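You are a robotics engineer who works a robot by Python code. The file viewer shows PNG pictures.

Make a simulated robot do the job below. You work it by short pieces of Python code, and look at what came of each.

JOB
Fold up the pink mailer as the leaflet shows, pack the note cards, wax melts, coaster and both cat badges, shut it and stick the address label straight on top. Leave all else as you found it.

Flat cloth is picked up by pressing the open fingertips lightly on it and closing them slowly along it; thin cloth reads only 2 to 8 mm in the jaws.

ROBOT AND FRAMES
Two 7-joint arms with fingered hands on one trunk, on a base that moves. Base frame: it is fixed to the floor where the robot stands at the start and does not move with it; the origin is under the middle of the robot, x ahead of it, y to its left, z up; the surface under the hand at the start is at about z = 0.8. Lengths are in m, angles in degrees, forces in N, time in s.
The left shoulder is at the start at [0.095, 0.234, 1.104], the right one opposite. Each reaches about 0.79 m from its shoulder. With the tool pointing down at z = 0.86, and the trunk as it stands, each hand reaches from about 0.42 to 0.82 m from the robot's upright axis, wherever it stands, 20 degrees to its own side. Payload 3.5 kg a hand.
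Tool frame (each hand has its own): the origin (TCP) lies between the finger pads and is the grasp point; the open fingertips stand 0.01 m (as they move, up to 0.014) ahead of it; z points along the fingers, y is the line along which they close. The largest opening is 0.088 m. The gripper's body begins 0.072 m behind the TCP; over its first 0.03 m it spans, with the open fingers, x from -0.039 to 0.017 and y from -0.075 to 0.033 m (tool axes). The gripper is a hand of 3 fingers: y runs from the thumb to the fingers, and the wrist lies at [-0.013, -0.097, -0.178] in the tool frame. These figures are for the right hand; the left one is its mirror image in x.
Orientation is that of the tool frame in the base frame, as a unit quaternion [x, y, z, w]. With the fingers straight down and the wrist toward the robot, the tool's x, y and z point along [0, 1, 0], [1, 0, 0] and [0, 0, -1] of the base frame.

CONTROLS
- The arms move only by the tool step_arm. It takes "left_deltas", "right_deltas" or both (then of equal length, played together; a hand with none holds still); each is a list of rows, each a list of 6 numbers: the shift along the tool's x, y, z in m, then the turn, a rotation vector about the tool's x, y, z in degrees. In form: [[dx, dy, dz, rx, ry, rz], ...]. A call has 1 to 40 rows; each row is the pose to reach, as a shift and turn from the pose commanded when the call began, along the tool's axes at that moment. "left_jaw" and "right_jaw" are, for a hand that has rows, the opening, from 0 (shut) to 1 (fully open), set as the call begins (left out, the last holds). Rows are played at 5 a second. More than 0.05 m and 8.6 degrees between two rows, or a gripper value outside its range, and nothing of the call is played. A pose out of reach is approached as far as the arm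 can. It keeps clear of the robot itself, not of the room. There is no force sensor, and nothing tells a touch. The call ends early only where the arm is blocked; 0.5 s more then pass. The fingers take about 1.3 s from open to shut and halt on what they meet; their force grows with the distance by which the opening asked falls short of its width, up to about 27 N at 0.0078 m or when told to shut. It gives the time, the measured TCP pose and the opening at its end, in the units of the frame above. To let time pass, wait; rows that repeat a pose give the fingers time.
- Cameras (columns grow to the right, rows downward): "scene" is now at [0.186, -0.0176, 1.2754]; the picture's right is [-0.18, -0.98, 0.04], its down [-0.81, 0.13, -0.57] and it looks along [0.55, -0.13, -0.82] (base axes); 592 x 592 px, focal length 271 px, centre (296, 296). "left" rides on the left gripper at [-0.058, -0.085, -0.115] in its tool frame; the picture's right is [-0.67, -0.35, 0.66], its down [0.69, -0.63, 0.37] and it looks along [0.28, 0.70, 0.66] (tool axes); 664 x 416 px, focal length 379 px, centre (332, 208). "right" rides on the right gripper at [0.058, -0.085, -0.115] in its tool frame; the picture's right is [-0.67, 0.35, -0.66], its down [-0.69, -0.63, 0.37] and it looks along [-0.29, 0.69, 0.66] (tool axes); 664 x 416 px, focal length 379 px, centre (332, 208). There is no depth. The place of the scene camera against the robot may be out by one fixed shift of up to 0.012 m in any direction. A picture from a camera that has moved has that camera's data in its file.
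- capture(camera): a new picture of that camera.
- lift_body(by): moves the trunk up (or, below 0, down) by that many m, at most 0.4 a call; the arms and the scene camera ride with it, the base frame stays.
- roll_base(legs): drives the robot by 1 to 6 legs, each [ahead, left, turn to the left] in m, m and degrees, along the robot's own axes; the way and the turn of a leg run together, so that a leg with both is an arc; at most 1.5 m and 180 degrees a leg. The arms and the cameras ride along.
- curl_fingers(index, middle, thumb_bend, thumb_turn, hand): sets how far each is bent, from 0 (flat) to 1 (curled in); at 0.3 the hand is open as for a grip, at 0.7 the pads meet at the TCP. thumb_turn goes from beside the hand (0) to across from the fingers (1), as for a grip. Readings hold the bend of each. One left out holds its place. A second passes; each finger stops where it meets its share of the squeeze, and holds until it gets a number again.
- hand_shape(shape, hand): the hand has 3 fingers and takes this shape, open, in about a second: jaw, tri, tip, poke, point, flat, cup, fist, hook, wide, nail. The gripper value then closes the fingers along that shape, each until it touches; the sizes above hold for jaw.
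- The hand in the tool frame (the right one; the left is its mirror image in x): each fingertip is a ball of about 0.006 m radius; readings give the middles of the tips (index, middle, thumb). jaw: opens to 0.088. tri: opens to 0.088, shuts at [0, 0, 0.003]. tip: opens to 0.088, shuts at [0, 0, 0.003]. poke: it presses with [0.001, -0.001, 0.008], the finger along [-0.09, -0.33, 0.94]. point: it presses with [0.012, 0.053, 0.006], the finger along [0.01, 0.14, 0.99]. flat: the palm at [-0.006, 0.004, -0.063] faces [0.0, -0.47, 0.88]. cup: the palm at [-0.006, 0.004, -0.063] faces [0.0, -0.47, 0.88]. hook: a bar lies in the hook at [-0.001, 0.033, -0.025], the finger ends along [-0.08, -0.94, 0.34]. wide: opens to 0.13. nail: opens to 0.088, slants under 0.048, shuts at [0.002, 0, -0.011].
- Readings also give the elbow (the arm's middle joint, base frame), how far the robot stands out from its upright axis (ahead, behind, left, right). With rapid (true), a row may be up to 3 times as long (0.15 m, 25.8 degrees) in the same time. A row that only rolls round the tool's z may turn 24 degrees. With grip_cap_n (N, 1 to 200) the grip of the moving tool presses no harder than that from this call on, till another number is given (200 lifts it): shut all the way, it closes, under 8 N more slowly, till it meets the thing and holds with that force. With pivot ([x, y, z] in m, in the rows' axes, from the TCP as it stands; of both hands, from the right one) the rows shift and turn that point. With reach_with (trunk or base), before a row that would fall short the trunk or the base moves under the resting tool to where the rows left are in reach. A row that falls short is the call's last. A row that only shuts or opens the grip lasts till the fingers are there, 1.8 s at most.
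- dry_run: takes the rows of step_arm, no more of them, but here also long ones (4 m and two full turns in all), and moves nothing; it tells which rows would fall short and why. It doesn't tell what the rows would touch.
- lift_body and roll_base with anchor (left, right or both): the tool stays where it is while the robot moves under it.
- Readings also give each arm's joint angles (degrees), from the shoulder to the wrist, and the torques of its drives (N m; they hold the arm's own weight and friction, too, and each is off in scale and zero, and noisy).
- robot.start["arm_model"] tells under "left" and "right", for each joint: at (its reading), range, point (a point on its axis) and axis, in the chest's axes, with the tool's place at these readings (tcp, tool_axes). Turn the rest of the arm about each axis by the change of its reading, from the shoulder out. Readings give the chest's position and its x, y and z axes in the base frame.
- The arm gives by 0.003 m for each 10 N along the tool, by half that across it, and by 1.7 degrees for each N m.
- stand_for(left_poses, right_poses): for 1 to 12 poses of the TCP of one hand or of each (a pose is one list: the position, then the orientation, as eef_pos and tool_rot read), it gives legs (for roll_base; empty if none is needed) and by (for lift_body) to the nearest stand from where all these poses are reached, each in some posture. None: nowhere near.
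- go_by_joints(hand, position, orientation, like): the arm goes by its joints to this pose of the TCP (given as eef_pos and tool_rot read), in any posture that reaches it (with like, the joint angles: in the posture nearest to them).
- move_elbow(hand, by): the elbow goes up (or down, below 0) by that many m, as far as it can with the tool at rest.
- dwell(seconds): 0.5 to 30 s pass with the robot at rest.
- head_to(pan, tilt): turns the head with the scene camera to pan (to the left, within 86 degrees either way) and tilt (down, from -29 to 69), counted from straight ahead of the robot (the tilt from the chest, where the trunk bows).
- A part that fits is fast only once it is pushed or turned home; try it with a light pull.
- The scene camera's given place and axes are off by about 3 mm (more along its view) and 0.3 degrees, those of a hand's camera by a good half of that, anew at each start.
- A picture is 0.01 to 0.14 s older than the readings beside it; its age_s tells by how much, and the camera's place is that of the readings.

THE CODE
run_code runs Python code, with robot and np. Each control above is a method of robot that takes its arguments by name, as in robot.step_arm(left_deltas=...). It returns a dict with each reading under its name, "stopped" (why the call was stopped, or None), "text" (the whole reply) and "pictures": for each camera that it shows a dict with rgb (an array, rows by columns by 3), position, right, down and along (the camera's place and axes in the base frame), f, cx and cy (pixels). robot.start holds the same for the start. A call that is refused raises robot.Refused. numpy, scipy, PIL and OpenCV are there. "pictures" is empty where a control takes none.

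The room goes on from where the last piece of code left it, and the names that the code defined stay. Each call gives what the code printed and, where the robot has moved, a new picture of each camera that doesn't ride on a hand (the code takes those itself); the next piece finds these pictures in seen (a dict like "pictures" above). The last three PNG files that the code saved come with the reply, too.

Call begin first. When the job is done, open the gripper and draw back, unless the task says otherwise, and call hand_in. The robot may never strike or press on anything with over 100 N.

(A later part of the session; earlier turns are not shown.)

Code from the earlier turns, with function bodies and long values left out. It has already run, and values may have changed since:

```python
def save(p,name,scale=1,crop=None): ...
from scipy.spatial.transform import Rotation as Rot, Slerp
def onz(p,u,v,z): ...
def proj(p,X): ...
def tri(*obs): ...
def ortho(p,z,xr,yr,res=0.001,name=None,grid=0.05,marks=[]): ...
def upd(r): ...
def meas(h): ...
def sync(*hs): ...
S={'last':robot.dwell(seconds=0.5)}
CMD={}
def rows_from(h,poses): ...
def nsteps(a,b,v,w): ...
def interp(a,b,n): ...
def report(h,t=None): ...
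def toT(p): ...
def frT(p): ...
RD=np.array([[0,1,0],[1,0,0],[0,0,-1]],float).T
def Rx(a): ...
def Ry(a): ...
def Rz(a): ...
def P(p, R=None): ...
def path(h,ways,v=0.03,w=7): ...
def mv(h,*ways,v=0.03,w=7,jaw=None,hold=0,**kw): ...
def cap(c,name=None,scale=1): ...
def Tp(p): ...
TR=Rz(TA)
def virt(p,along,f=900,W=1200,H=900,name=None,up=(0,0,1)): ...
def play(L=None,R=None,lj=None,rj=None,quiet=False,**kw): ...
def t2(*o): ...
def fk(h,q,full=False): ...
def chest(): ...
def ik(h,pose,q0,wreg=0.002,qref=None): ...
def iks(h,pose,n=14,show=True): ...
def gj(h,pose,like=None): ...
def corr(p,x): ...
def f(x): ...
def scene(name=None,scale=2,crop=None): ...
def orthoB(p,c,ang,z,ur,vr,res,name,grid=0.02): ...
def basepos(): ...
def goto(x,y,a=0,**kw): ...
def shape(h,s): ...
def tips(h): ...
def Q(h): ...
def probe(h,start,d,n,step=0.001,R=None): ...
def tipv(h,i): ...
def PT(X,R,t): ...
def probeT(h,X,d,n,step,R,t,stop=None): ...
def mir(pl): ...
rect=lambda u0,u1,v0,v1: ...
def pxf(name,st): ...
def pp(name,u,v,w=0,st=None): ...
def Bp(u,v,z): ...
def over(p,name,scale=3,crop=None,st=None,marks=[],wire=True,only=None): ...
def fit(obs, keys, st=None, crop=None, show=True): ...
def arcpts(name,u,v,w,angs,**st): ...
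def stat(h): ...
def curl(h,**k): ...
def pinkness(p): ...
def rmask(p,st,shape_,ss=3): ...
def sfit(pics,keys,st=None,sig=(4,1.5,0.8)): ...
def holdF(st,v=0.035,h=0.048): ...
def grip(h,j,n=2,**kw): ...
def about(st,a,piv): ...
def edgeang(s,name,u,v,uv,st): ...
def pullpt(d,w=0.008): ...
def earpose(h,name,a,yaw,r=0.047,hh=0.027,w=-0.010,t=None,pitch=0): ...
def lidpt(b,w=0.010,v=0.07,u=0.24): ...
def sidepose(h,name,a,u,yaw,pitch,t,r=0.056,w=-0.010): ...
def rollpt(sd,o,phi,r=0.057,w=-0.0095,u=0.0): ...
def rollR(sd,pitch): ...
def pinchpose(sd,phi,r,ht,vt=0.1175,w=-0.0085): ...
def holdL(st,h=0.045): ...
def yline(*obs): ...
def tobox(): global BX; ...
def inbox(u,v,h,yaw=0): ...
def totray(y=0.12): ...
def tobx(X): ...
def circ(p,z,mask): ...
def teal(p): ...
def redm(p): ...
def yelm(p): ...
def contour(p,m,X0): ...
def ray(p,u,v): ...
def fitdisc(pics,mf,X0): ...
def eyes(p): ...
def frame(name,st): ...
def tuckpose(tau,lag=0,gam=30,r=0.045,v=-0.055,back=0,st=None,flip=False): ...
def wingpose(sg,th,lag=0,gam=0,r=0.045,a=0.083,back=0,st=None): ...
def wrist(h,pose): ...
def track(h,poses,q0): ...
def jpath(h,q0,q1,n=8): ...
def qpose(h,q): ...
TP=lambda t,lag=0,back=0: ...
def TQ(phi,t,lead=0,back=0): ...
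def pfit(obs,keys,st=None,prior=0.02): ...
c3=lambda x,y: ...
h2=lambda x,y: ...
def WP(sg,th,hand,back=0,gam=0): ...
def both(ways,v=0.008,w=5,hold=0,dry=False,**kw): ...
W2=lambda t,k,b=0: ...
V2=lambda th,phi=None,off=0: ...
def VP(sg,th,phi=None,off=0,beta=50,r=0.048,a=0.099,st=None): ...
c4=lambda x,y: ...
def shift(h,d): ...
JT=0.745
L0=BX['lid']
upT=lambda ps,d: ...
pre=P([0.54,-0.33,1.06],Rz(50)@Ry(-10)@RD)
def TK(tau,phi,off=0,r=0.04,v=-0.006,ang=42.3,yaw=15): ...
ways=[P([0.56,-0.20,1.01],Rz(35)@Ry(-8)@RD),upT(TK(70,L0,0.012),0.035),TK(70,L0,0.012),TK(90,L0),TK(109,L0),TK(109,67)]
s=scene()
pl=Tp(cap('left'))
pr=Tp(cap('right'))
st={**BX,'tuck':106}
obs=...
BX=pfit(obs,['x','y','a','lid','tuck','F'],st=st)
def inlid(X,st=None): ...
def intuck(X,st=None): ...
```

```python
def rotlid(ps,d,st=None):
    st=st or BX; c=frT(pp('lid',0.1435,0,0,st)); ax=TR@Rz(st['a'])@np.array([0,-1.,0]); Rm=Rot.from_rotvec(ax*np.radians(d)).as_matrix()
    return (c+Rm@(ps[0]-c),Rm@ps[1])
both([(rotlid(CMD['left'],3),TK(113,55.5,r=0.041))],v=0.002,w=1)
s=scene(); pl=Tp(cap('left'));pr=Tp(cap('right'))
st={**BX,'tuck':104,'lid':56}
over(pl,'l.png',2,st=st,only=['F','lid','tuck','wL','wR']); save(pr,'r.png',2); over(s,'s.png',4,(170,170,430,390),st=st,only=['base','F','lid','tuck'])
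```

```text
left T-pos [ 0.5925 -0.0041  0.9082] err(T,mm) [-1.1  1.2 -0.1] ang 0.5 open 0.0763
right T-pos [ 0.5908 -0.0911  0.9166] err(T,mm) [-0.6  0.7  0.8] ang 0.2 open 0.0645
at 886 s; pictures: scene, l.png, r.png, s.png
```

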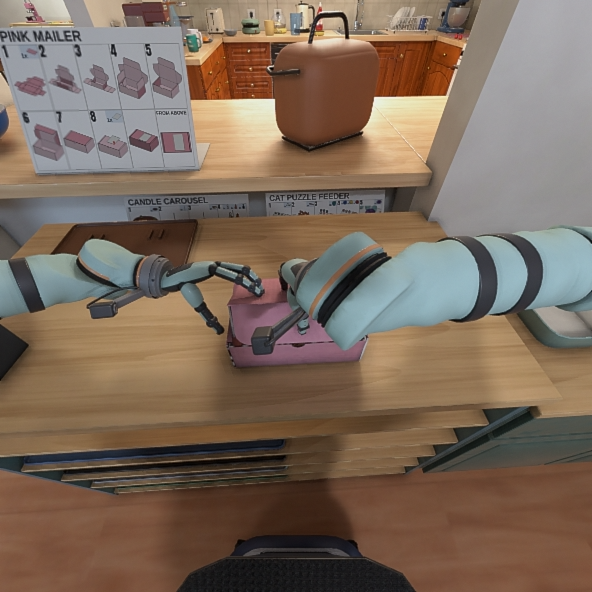

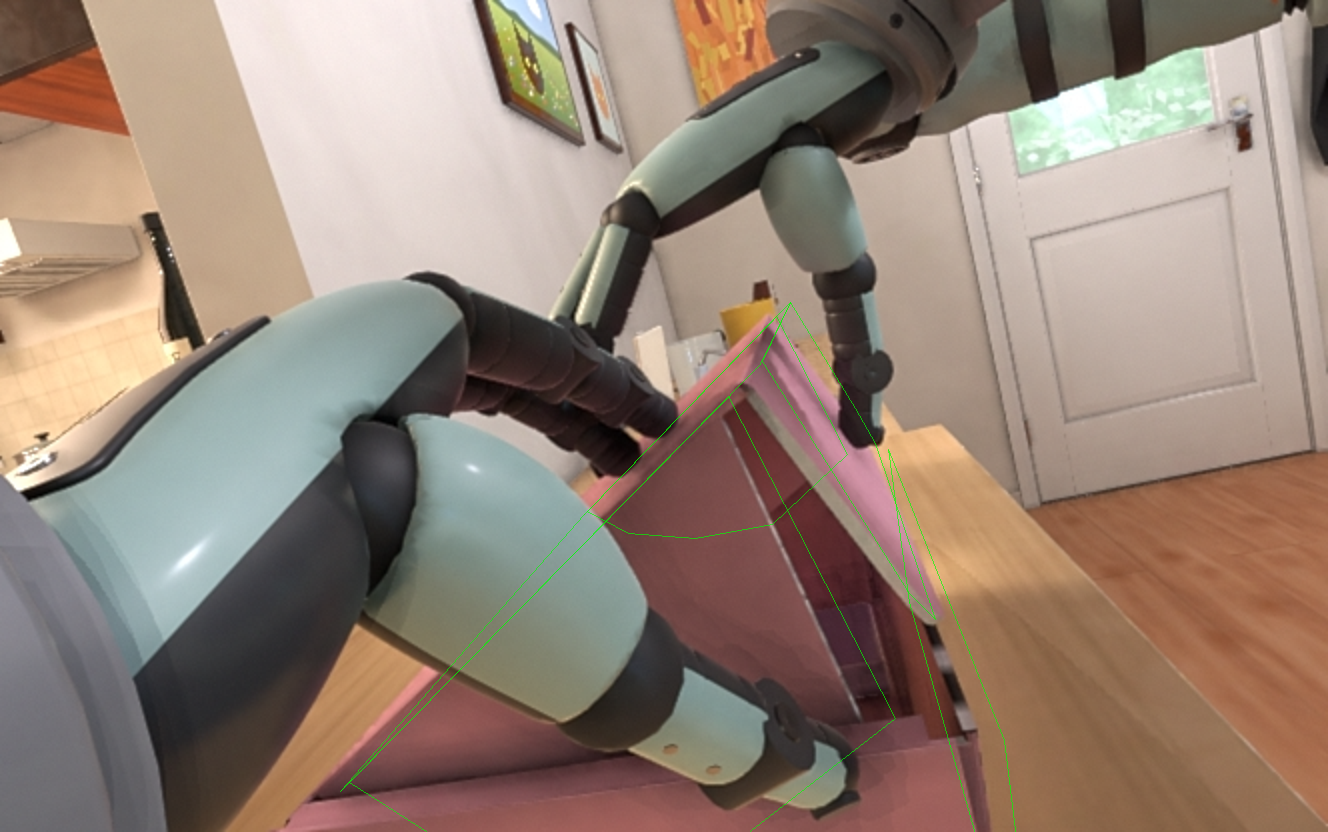

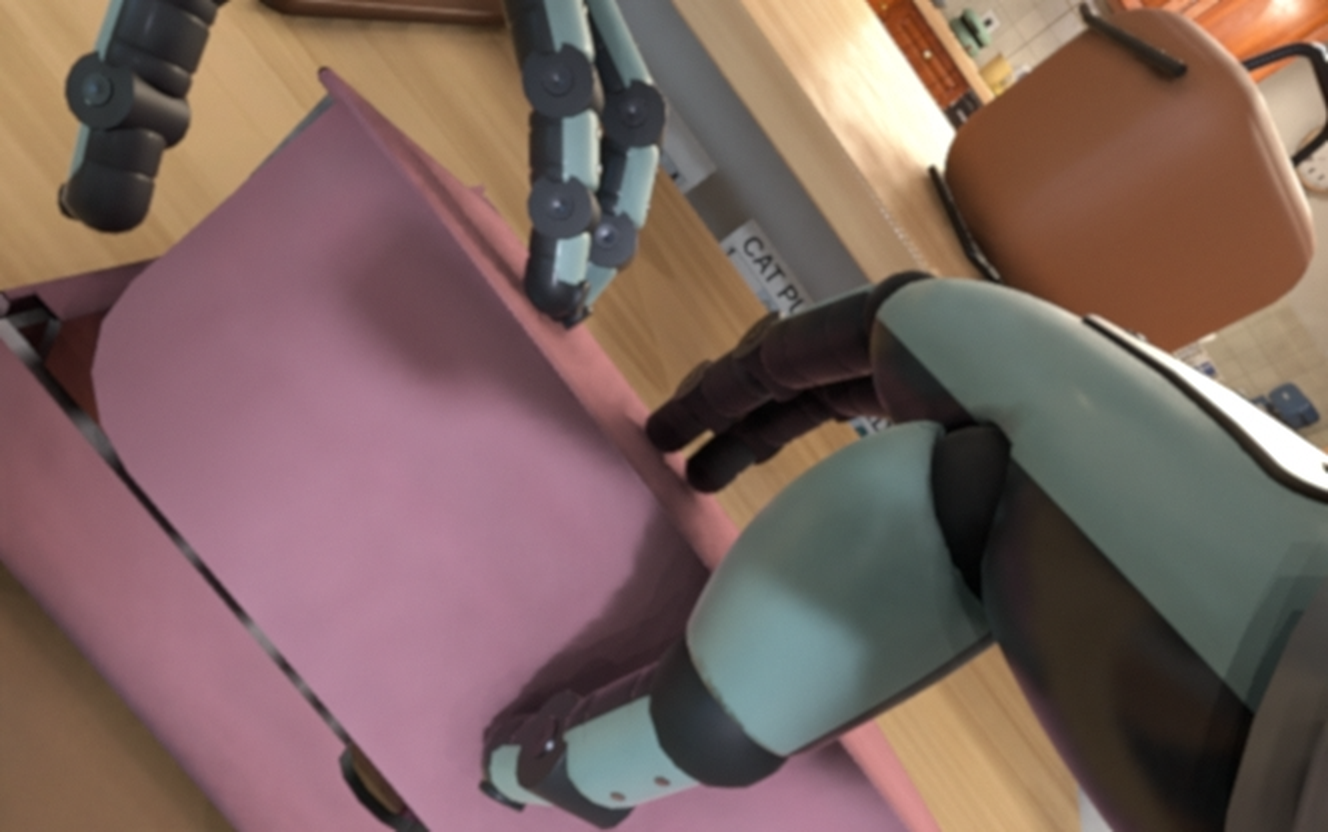

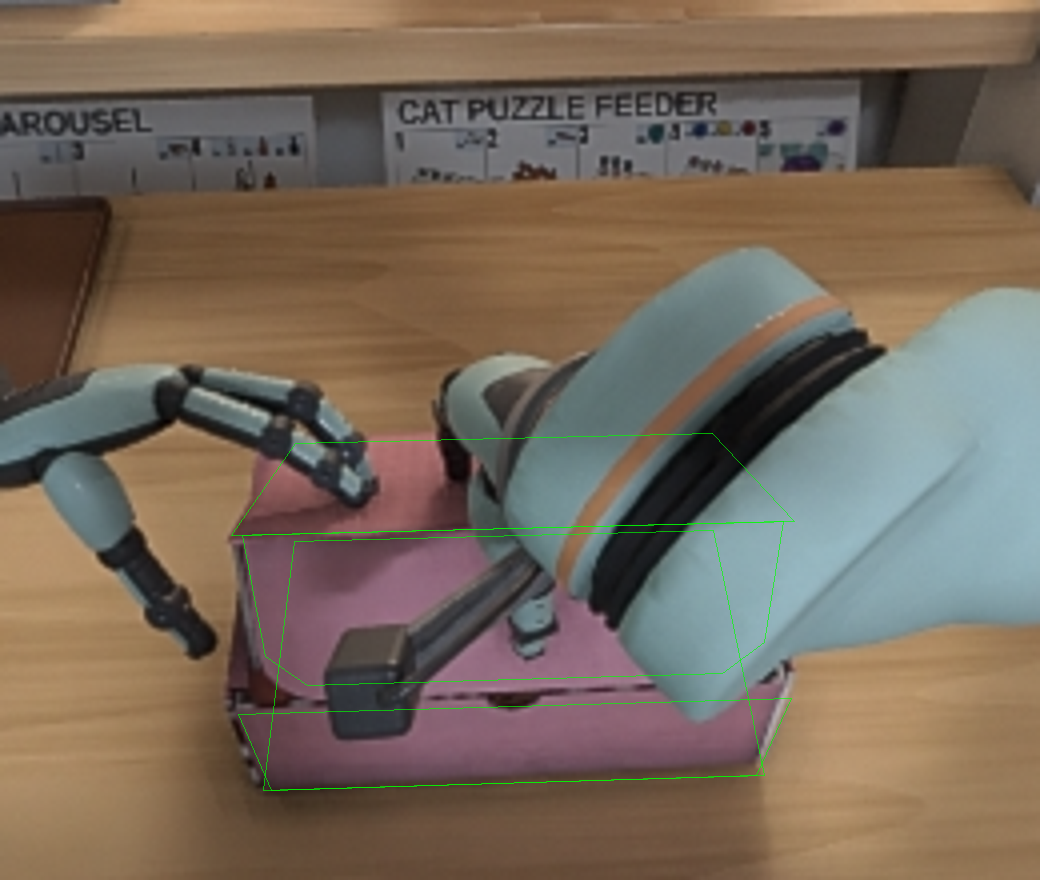

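```python
obs=[(s,'lid',0.2805,0.097,c4(228,540)),
(s,'base',-0.0705,0.1085,c4(255,787)),(s,'base',-0.0705,-0.1085,c4(762,773)),(s,'F',-0.1425,0.105,c4(235,706)),(s,'F',-0.1425,-0.105,c4(787,685)),
(pl,'lid',0.2805,0.097,h2(742,386)),(pl,'F',-0.1425,0.105,h2(968,733)),(pl,'wR',0.25,-0.161,h2(815,480)),(pl,'tuck',0.347,0.076,h2(932,622)),(pl,'lid',0.2805,-0.097,h2(768,320)),(pl,'lid',0.146,0.097,h2(315,800))]
BX=pfit(obs,['x','y','a','lid','tuck'],st=st)
over(pl,'l.png',2,only=['F','lid','tuck','wL','wR'])
print('L',[inlid(t) for t in tips('left')]);print('R',[inlid(t) for t in tips('right')],intuck(tips('right')[2]),S['last']['right_fingertips'])
print(tobx(pp('tuck',0.347,0)),tobx(pp('F',-0.1425,0)))
print(Q('left'))
save(pl,'l0.png',8,(420,270,520,390))
```

```text
{'x': 0.6274, 'y': -0.0953, 'a': 0.1, 'lid': 57.7, 'tuck': 98.5} [ 1.9 -1.7  3.  -1.7 -0.2 -5.9  2.1 -1.2  0.1 -4.   0.9  0.7  0.4  3.9  2.5 -5.7 -0.  -0.  -0.4 -1.7 -0.4 -0.2]
L [array([ 0.1117,  0.058 , -0.0057]), array([ 0.0976,  0.0556, -0.0059]), array([0.1046, 0.122 , 0.0524])]
R [array([ 0.0819,  0.0175, -0.0069]), array([ 0.0786,  0.0049, -0.009 ]), array([ 0.1395, -0.0045,  0.0412])] [ 0.0403 -0.0045 -0.0085] [[0.0048, 0.0383, 0.0032], [-0.0083, 0.0393, 0.0032], [-0.0002, -0.0397, 0.0024]]
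[-0.076  -0.      0.0814] [-0.0754  0.      0.0728]
[81.9, 71.3, -79.4, 99.0, -11.8, 55.0, 90.1]
at 886 s; pictures: l.png, l0.png
```

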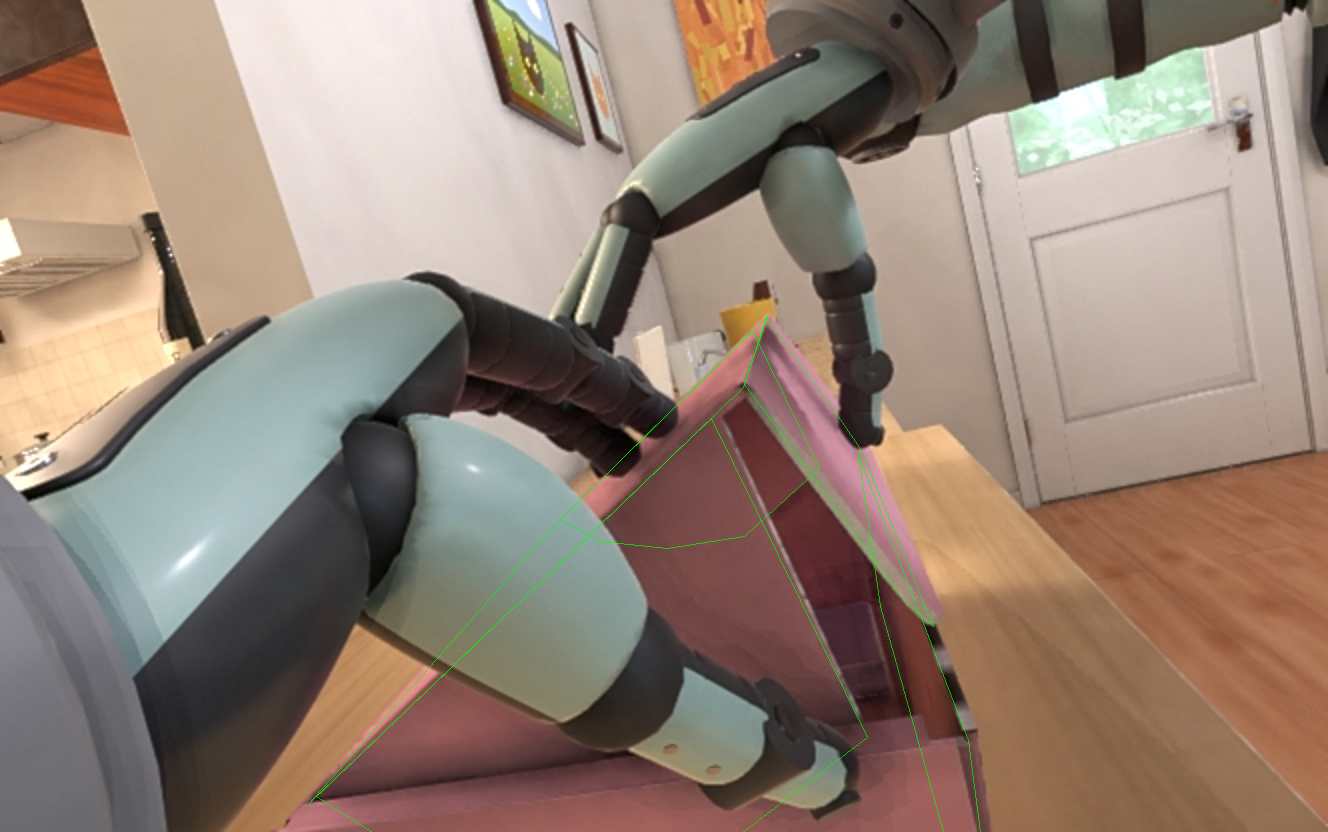

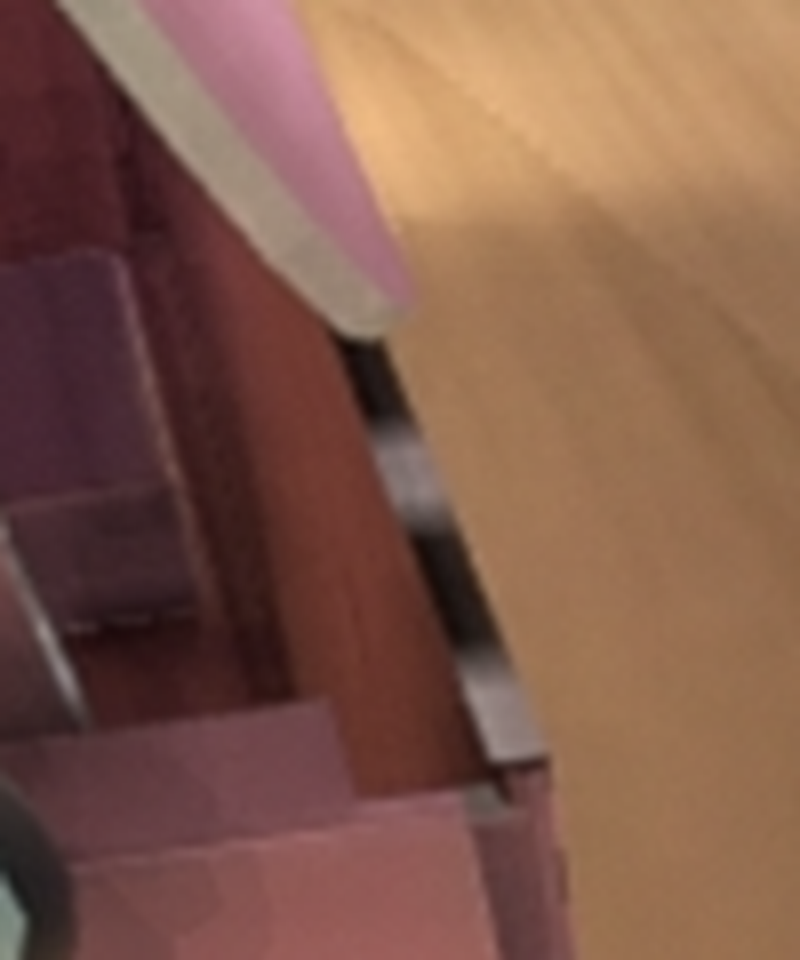

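```python
BX.update(x=0.6255,a=-0.6)
Rl=TR.T@CMD['left'][1]; print(Rl.round(2))
Rs=Rz(-10)@Rl
def stop(du,v=0.02,h=0.05): return PT(Bp(0.0715+du,v,h),Rs,np.array([0,0,0.003]))
w1=shift('left',[0.012,0.005,0.02]); w2=(shift('left',[0.08,0.01,0.02])[0],TR@Rs)
ways=[w1,w2,stop(0.04,0.03,0.085),stop(0.025),stop(0.009)]
print(robot.dry_run(left_deltas=rows_from('left',ways))['text'][:500])
track('left',ways,Q('left'))
```

```text
[[ 0.85  0.33 -0.41]
 [-0.03 -0.74 -0.67]
 [-0.52  0.58 -0.62]]
left hand would fall short: row 3, 4 (row 3: the arm is stretched; short by 0.024 m and 0.0 degrees; another posture of the arm reaches the last pose; with reach_with the robot looks for a place from which the rows are in reach)
left fingertips at the last pose, as now bent (base frame): [[0.646, -0.314, 0.877], [0.656, -0.321, 0.869], [0.654, -0.245, 0.824]]
    [ 85.  71. -80.  96. -13.  58.  92.] 0.0 0.0 m 48 el [0.45  0.372 1.056] wr [0.657 0.19  0.976]
    [ 91.  54. -84.  61. -26.  91.  82.] 0.0 0.0 m 59 el [0.502 0.295 1.043] wr [0.758 0.183 0.976]
    [ 93.  23. -89.  11. -32. 112.  71.] 9.7 2.8 m 9 el [0.524 0.141 0.997] wr [0.823 0.114 0.933]
    [ 90.  20. -89.  11. -32. 111.  68.] 6.9 2.0 m 9 el [0.519 0.135 0.979] wr [0.808 0.104 0.898]
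    [ 90.  24. -88.  19. -31. 107.  70.] 0.0 0.0 m 17 el [0.521 0.154 0.981] wr [0.792 0.104 0.898]
at 886 s; pictures: scene
```

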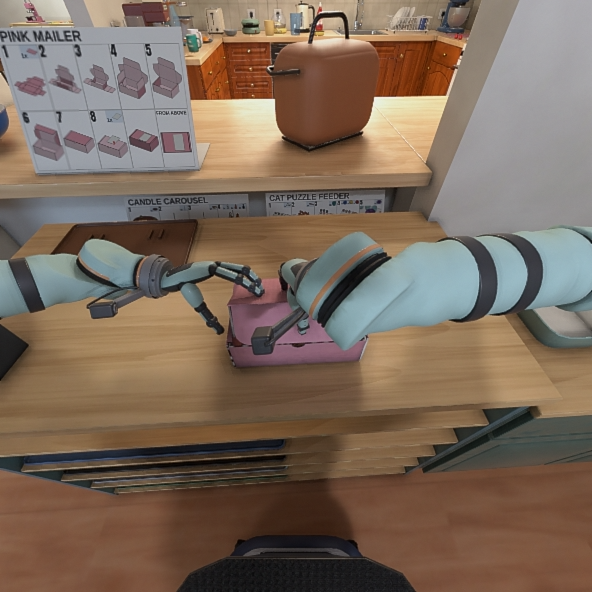

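```python
Rs=Rz(BX['a'])@Ry(10)@Rz(-90)@Ry(-25)@RD
def stop(du,v=0.02,h=0.05): return PT(Bp(0.0715+du,v,h),Rs,np.array([-0.005,0.006,0.003]))
w1=shift('left',[0.012,0.005,0.02])
ways=[w1,stop(-0.02,0.08,0.125),stop(0.02,0.05,0.10),stop(0.02),stop(0.008)]
print(robot.dry_run(left_deltas=rows_from('left',ways))['text'][:500])
track('left',ways,Q('left'))
for w_ in ways:
    p_,R_=w_; print([tobx(toT(p_+R_@np.array(t))) for t in ([-0.005,0.006,0.003],[0,-0.007,0.002],[-0.058,-0.085,-0.115])])
```

```text
every row is in reach
left fingertips at the last pose, as now bent (base frame): [[0.643, -0.313, 0.865], [0.656, -0.319, 0.862], [0.666, -0.238, 0.827]]
    [ 85.  71. -80.  96. -13.  58.  92.] 0.0 0.0 m 48 el [0.45  0.372 1.056] wr [0.657 0.19  0.976]
    [100.  61. -88.  79. -32.  62.  90.] 0.0 0.0 m 59 el [0.488 0.317 1.094] wr [0.718 0.154 1.039]
    [ 99.  50. -88.  62. -33.  68.  85.] 0.0 0.0 m 59 el [0.514 0.265 1.07 ] wr [0.758 0.123 1.014]
    [ 95.  43. -88.  58. -33.  64.  83.] 0.0 0.0 m 56 el [0.522 0.239 1.039] wr [0.758 0.093 0.964]
    [ 95.  45. -88.  63. -32.  61.  85.] 0.0 0.0 m 59 el [0.518 0.251 1.042] wr [0.746 0.093 0.964]
[array([-0.0243,  0.0883,  0.1339]), array([-0.024 ,  0.0985,  0.1243]), array([-0.0528,  0.2361,  0.1823])]
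[array([0.0515, 0.08  , 0.125 ]), array([0.0556, 0.0922, 0.1196]), array([0.0112, 0.2123, 0.2016])]
[array([0.0915, 0.05  , 0.1   ]), array([0.0956, 0.0622, 0.0946]), array([0.0512, 0.1823, 0.1766])]
[array([0.0915, 0.02  , 0.05  ]), array([0.0956, 0.0322, 0.0446]), array([0.0512, 0.1523, 0.1266])]
[array([0.0795, 0.02  , 0.05  ]), array([0.0836, 0.0322, 0.0446]), array([0.0392, 0.1523, 0.1266])]
at 886 s; pictures: scene
```

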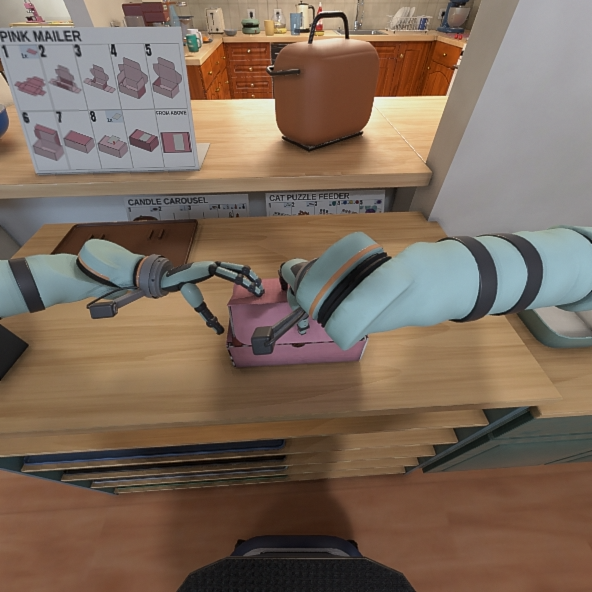

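```python
grip('right',0.81,2)
mv('left',shift('left',[0.008,0.003,0.014]),v=0.004)
mv('left',shift('left',[0.015,0.02,0.035]),v=0.012)
grip('left',0.05,4)
mv('left',stop(-0.02,0.09,0.14),stop(0.026,0.055,0.10),stop(0.026,0.02,0.05),v=0.015)
s=scene(); pl=Tp(cap('left'));pr=Tp(cap('right'))
over(pl,'l.png',2,only=['base','B','oL','lid']); save(pr,'r.png',2); over(s,'s.png',4,(170,170,430,390),only=['base','F','lid','tuck'])
```

```text
right opening 0.072 [[0.0052, 0.0425, 0.004], [-0.0086, 0.0416, 0.0031], [0.0, -0.0424, 0.0036]]
left T-pos [ 0.6024 -0.0024  0.9214] err(T,mm) [ 0.8  0.  -0.9] ang 0.4 open 0.0752
left T-pos [0.616  0.0189 0.9571] err(T,mm) [-0.9  1.4 -0.2] ang 0.4 open 0.0752
left opening 0.0033 [[-0.0053, 0.0082, 0.0042], [0.0092, 0.0085, 0.003], [-0.0001, -0.0085, 0.0031]]
left T-pos [ 0.7304 -0.0696  0.8482] err(T,mm) [2.1 0.  0.2] ang 0.1 open 0.0033
at 895 s; pictures: scene, l.png, r.png, s.png
```

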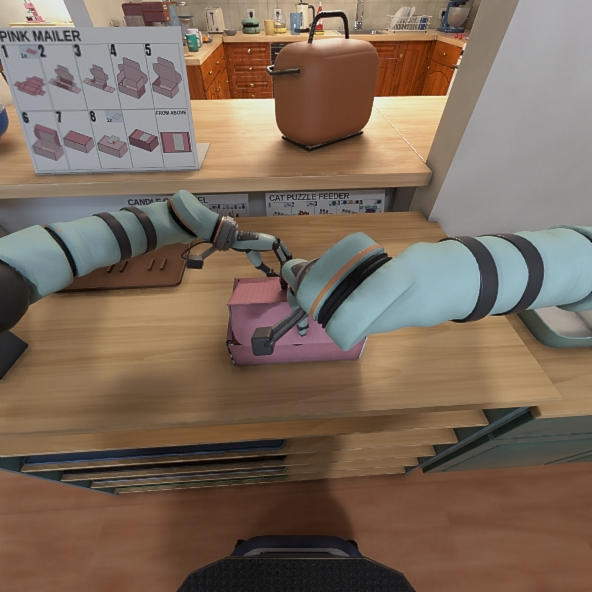

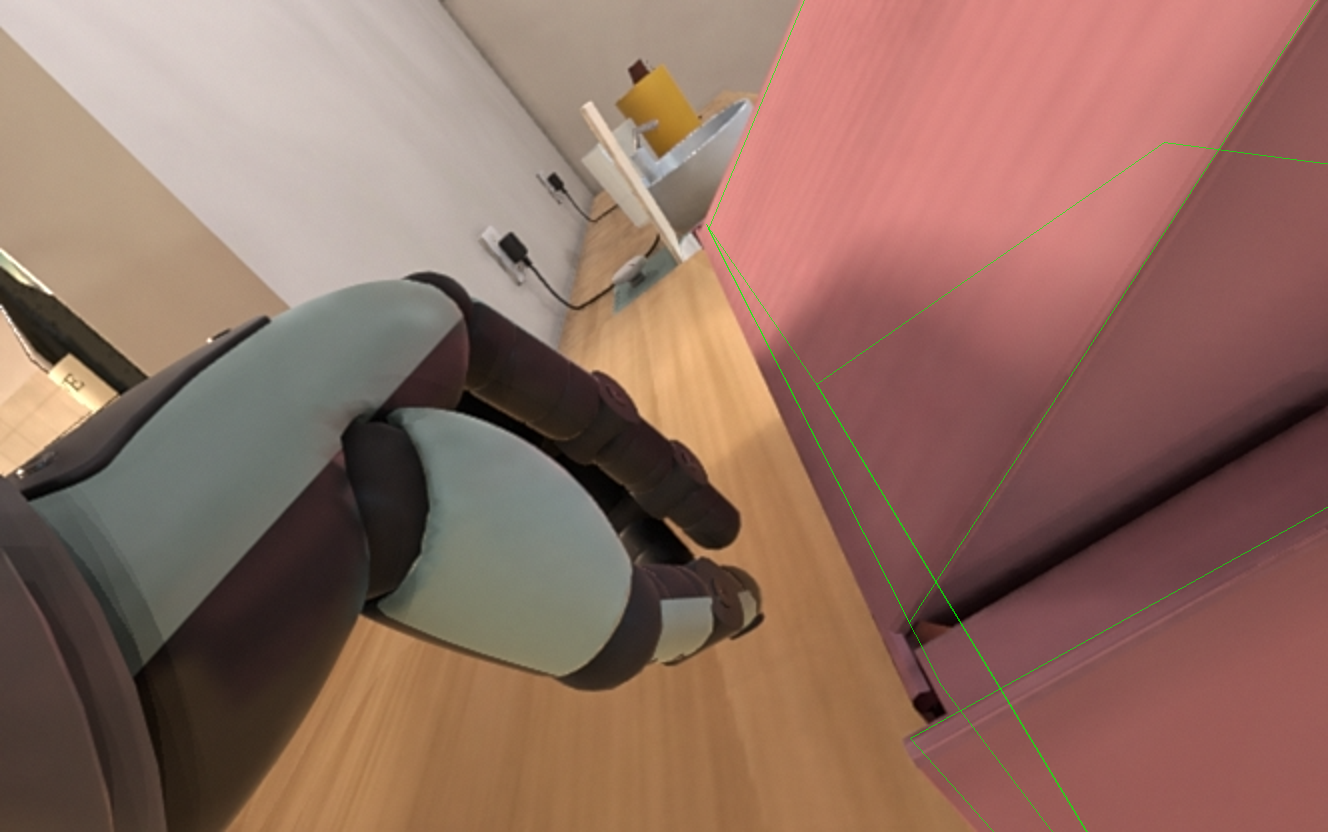

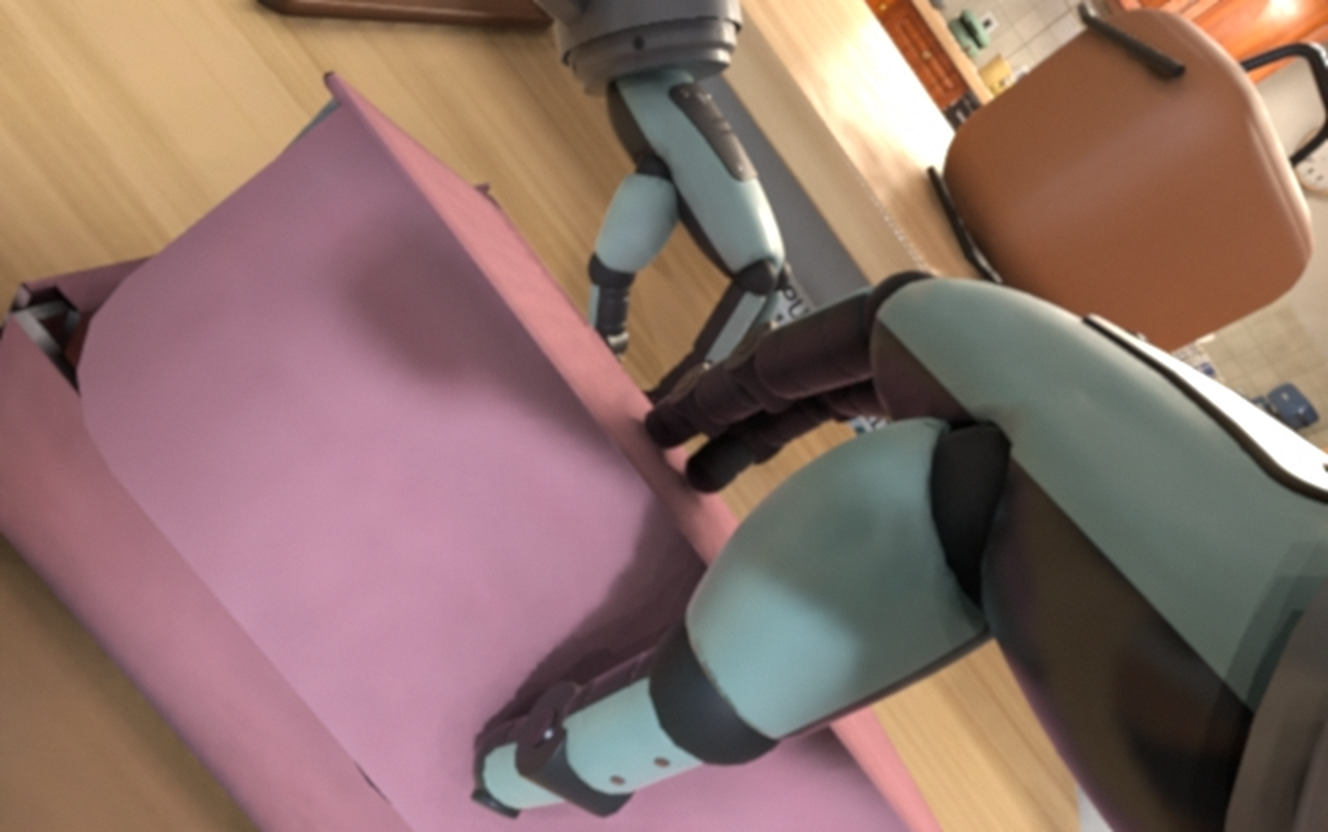

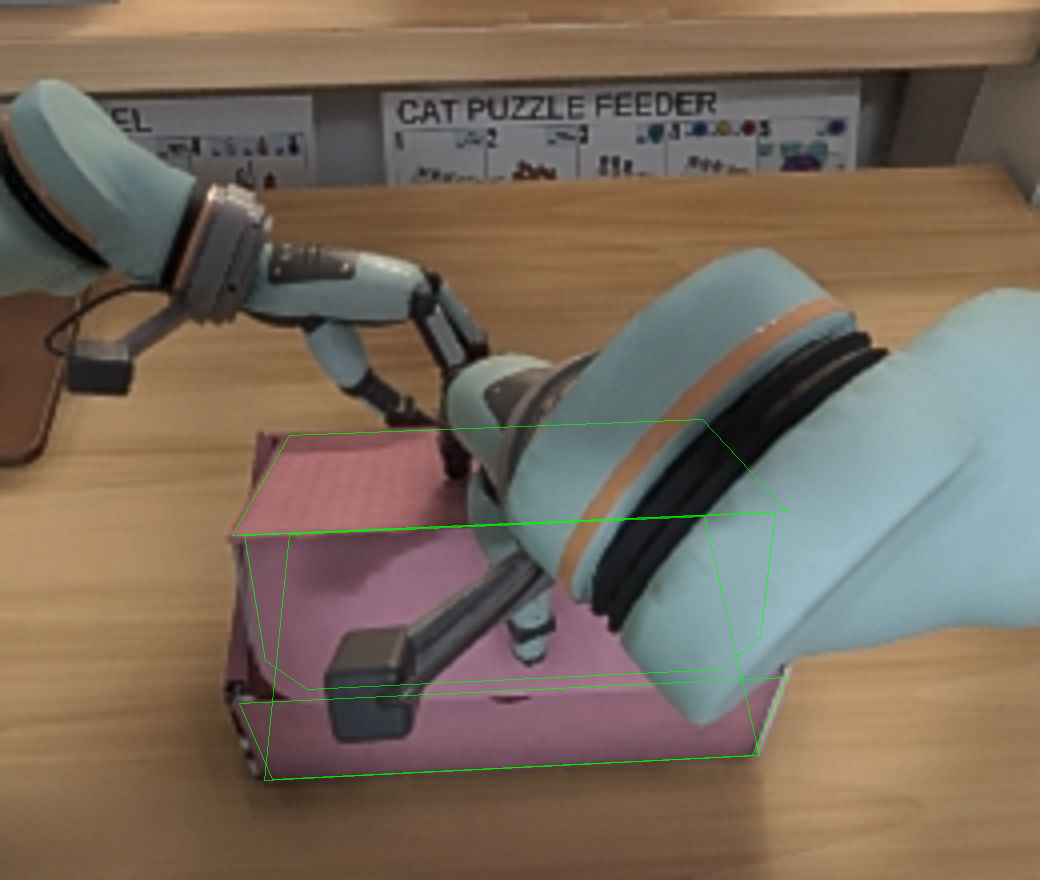

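```python
BX['x']+=0.001
def RV(tau,phi,j,r=0.042,v=-0.005,yaw=15):
    d=0.0125+0.088*j; t=np.radians(tau); nt=r*np.sin(t)-0.008*np.cos(t); b=np.arcsin((nt+0.008)/d)
    st={**BX,'lid':phi,'tuck':tau}
    X=pp('tuck',0.2805+r,v,-0.008,st); F=frame('lid',st)
    z=F@np.array([-np.sin(b),0,np.cos(b)]); y=F@np.array([-np.cos(b),0,-np.sin(b)]); R=Rz(yaw)@np.c_[np.cross(y,z),y,z]
    return PT(X,R,np.array([0,-d/2,0.0025]))
mv('left',stop(0.003),v=0.005,hold=1)
mv('right',RV(94,55.5,0.81),v=0.002,w=1.5)
for ta,j in ((98,0.75),(103,0.70),(108,0.65),(112,0.61)):
    mv('right',RV(ta,55,j),v=0.002,w=1.5,jaw=j)
print('R',[inlid(t,{**BX,'lid':55}) for t in tips('right')],S['last']['right_fingertips'])
s=scene(); pl=Tp(cap('left'));pr=Tp(cap('right'))
st={**BX,'lid':55,'tuck':107}
over(pl,'l.png',2,st=st,only=['base','B','oL','lid']); over(pr,'r.png',2,st=st,only=['F','lid','tuck']); over(s,'s.png',4,(170,170,430,390),st=st,only=['base','F','lid','tuck'])
```

```text
left T-pos [ 0.707  -0.0693  0.8486] err(T,mm) [0.8 0.1 0.6] ang 0.1 open 0.0033
right T-pos [ 0.5905 -0.0888  0.9187] err(T,mm) [-0.6  0.4 -0.3] ang 0.2 open 0.0694
right T-pos [ 0.5901 -0.0889  0.919 ] err(T,mm) [-0.8  1.  -1. ] ang 0.2 open 0.0613
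right T-pos [ 0.5908 -0.0911  0.9196] err(T,mm) [-0.6 -0.5  0. ] ang 0.2 open 0.0608
right T-pos [ 0.5911 -0.0906  0.9201] err(T,mm) [-1.   0.7  0.9] ang 0.2 open 0.056
right T-pos [ 0.5927 -0.0926  0.9193] err(T,mm) [-0.1 -0.7  0.2] ang 0.3 open 0.0503
R [array([ 0.0893,  0.0155, -0.0048]), array([ 0.0862,  0.0014, -0.0065]), array([ 0.1298, -0.0052,  0.0409])] [[0.0054, 0.0314, 0.0028], [-0.0091, 0.0311, 0.0029], [0.0005, -0.0329, 0.0012]]
at 902 s; pictures: scene, l.png, r.png, s.png
```

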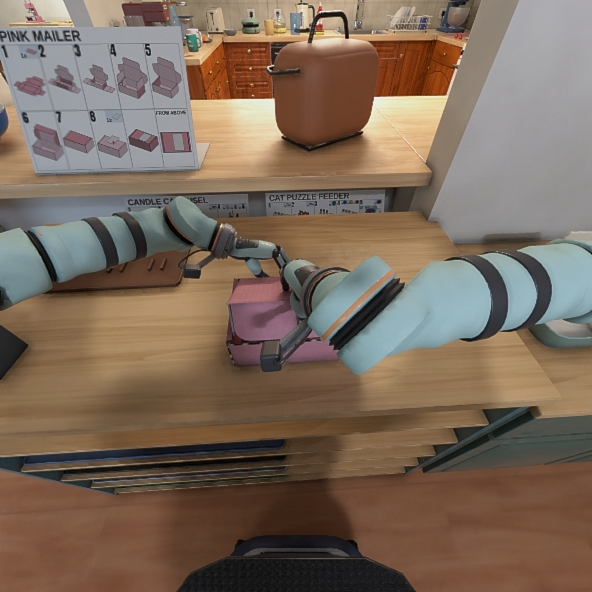

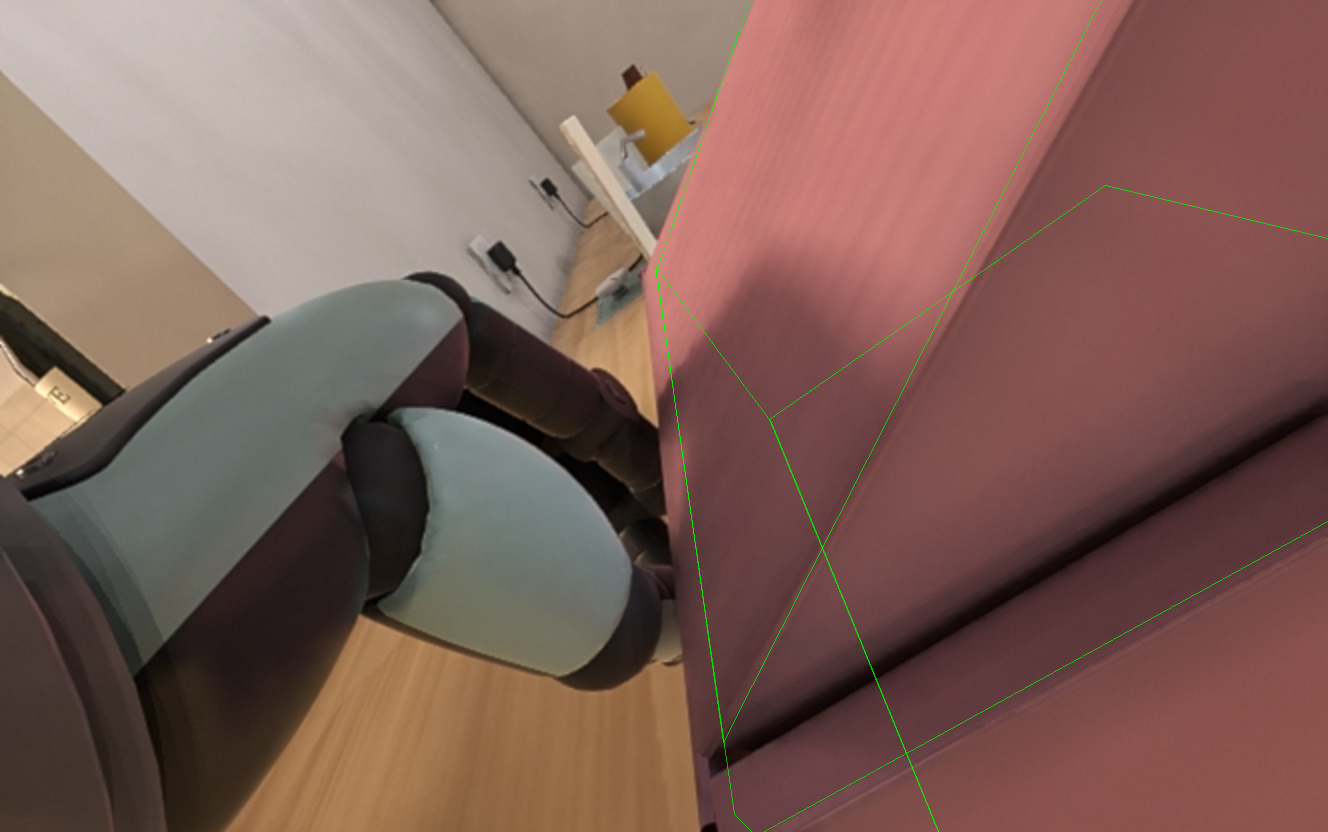

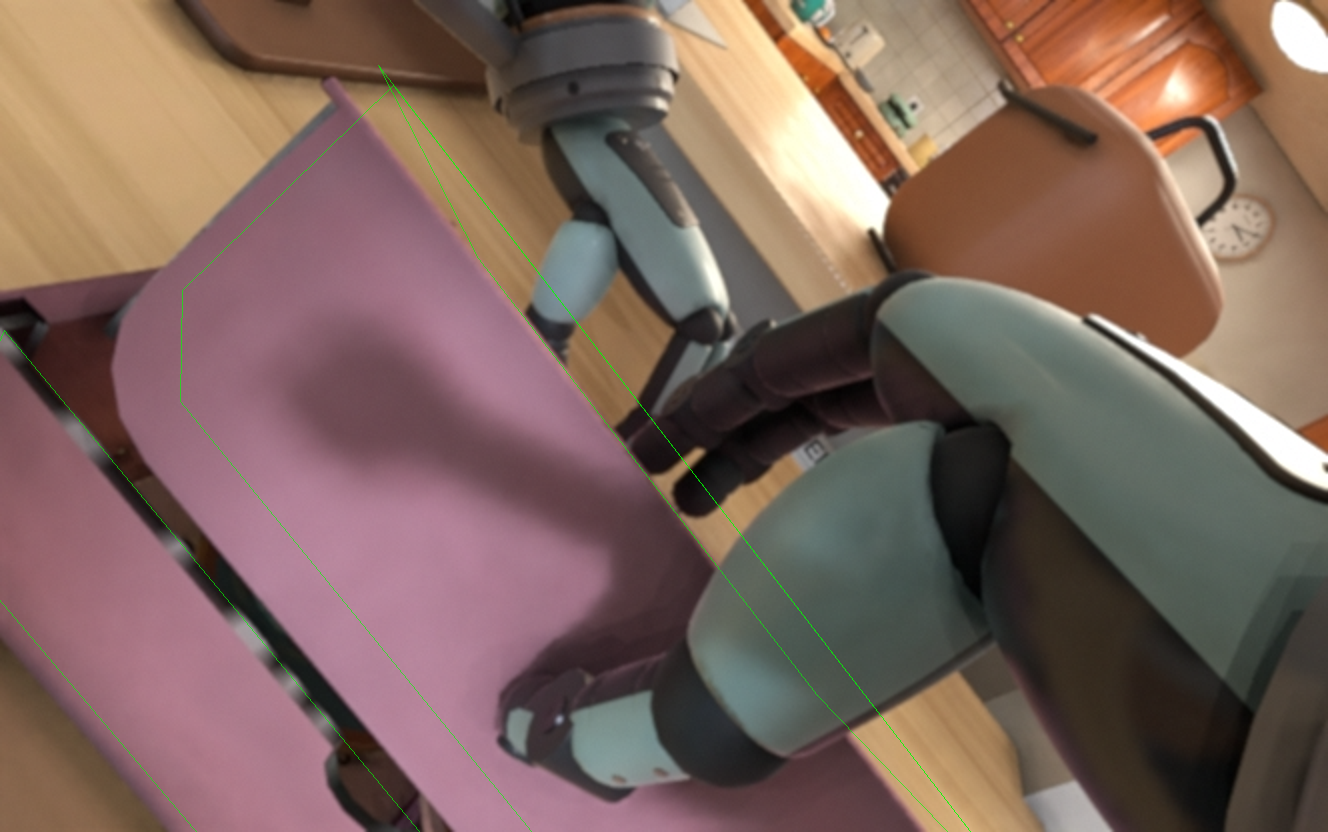

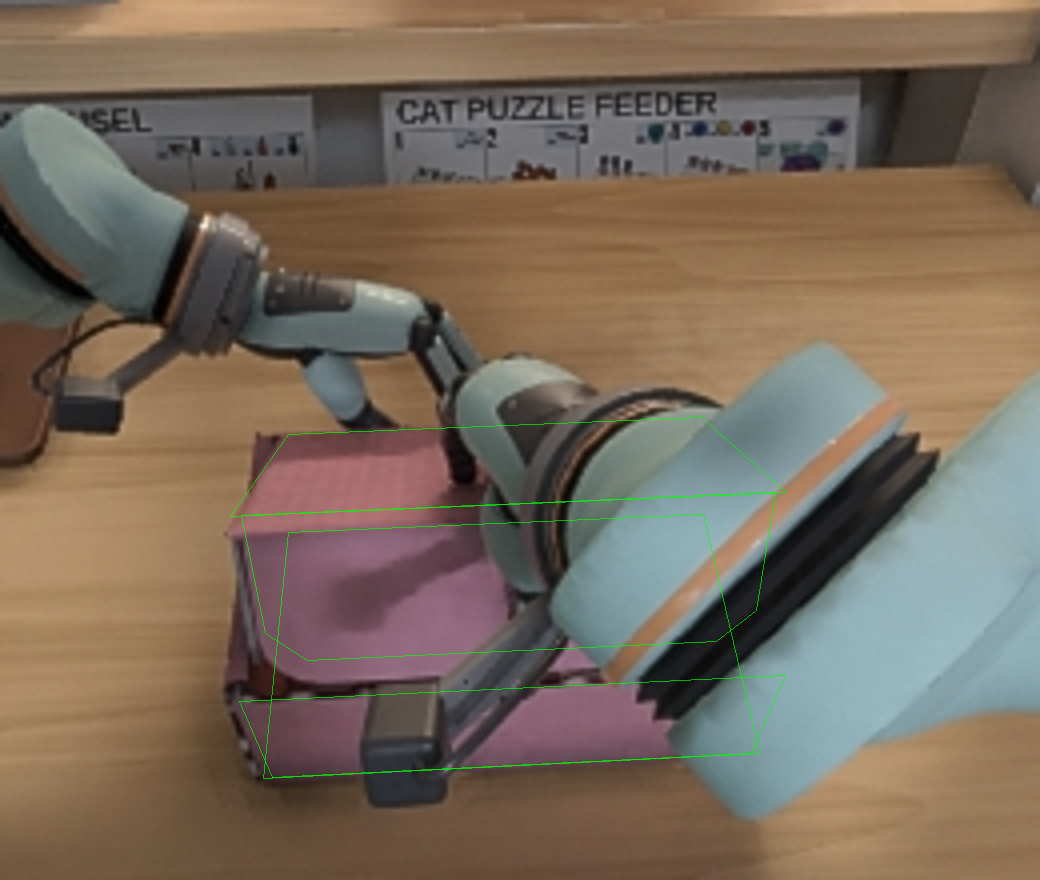

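```python
mv('right',RV(113,57,0.61),RV(113,60,0.61),v=0.002,w=1.2)
pr0=Tp(cap('right')); save(pr0,'r0.png',2)
mv('right',RV(112,63,0.61),RV(111,66,0.61),v=0.002,w=1.2)
print('R',[tobx(t) for t in tips('right')],S['last']['right_fingertips'],Q('right'))
s=scene(); pl=Tp(cap('left'));pr=Tp(cap('right'))
st={**BX,'lid':68,'tuck':104}
save(pr,'r.png',2); over(s,'s.png',4,(170,170,430,390),st=st,only=['base','F','lid'])
```

```text
right T-pos [ 0.5884 -0.0925  0.9127] err(T,mm) [-1.5 -0.4  2.8] ang 0.4 open 0.0542
right T-pos [ 0.5846 -0.0925  0.9018] err(T,mm) [-0.4  0.1  2.3] ang 0.2 open 0.0538
R [array([-0.0141,  0.0149,  0.1153]), array([-0.0107,  0.002 ,  0.115 ]), array([-0.0685, -0.0052,  0.0855])] [[0.005, 0.0324, 0.003], [-0.0084, 0.0322, 0.0032], [-0.0005, -0.0326, 0.003]] [87.8, 44.0, -72.8, 135.6, 52.7, -112.6, 126.2]
at 905 s; pictures: scene, r0.png, r.png, s.png
```

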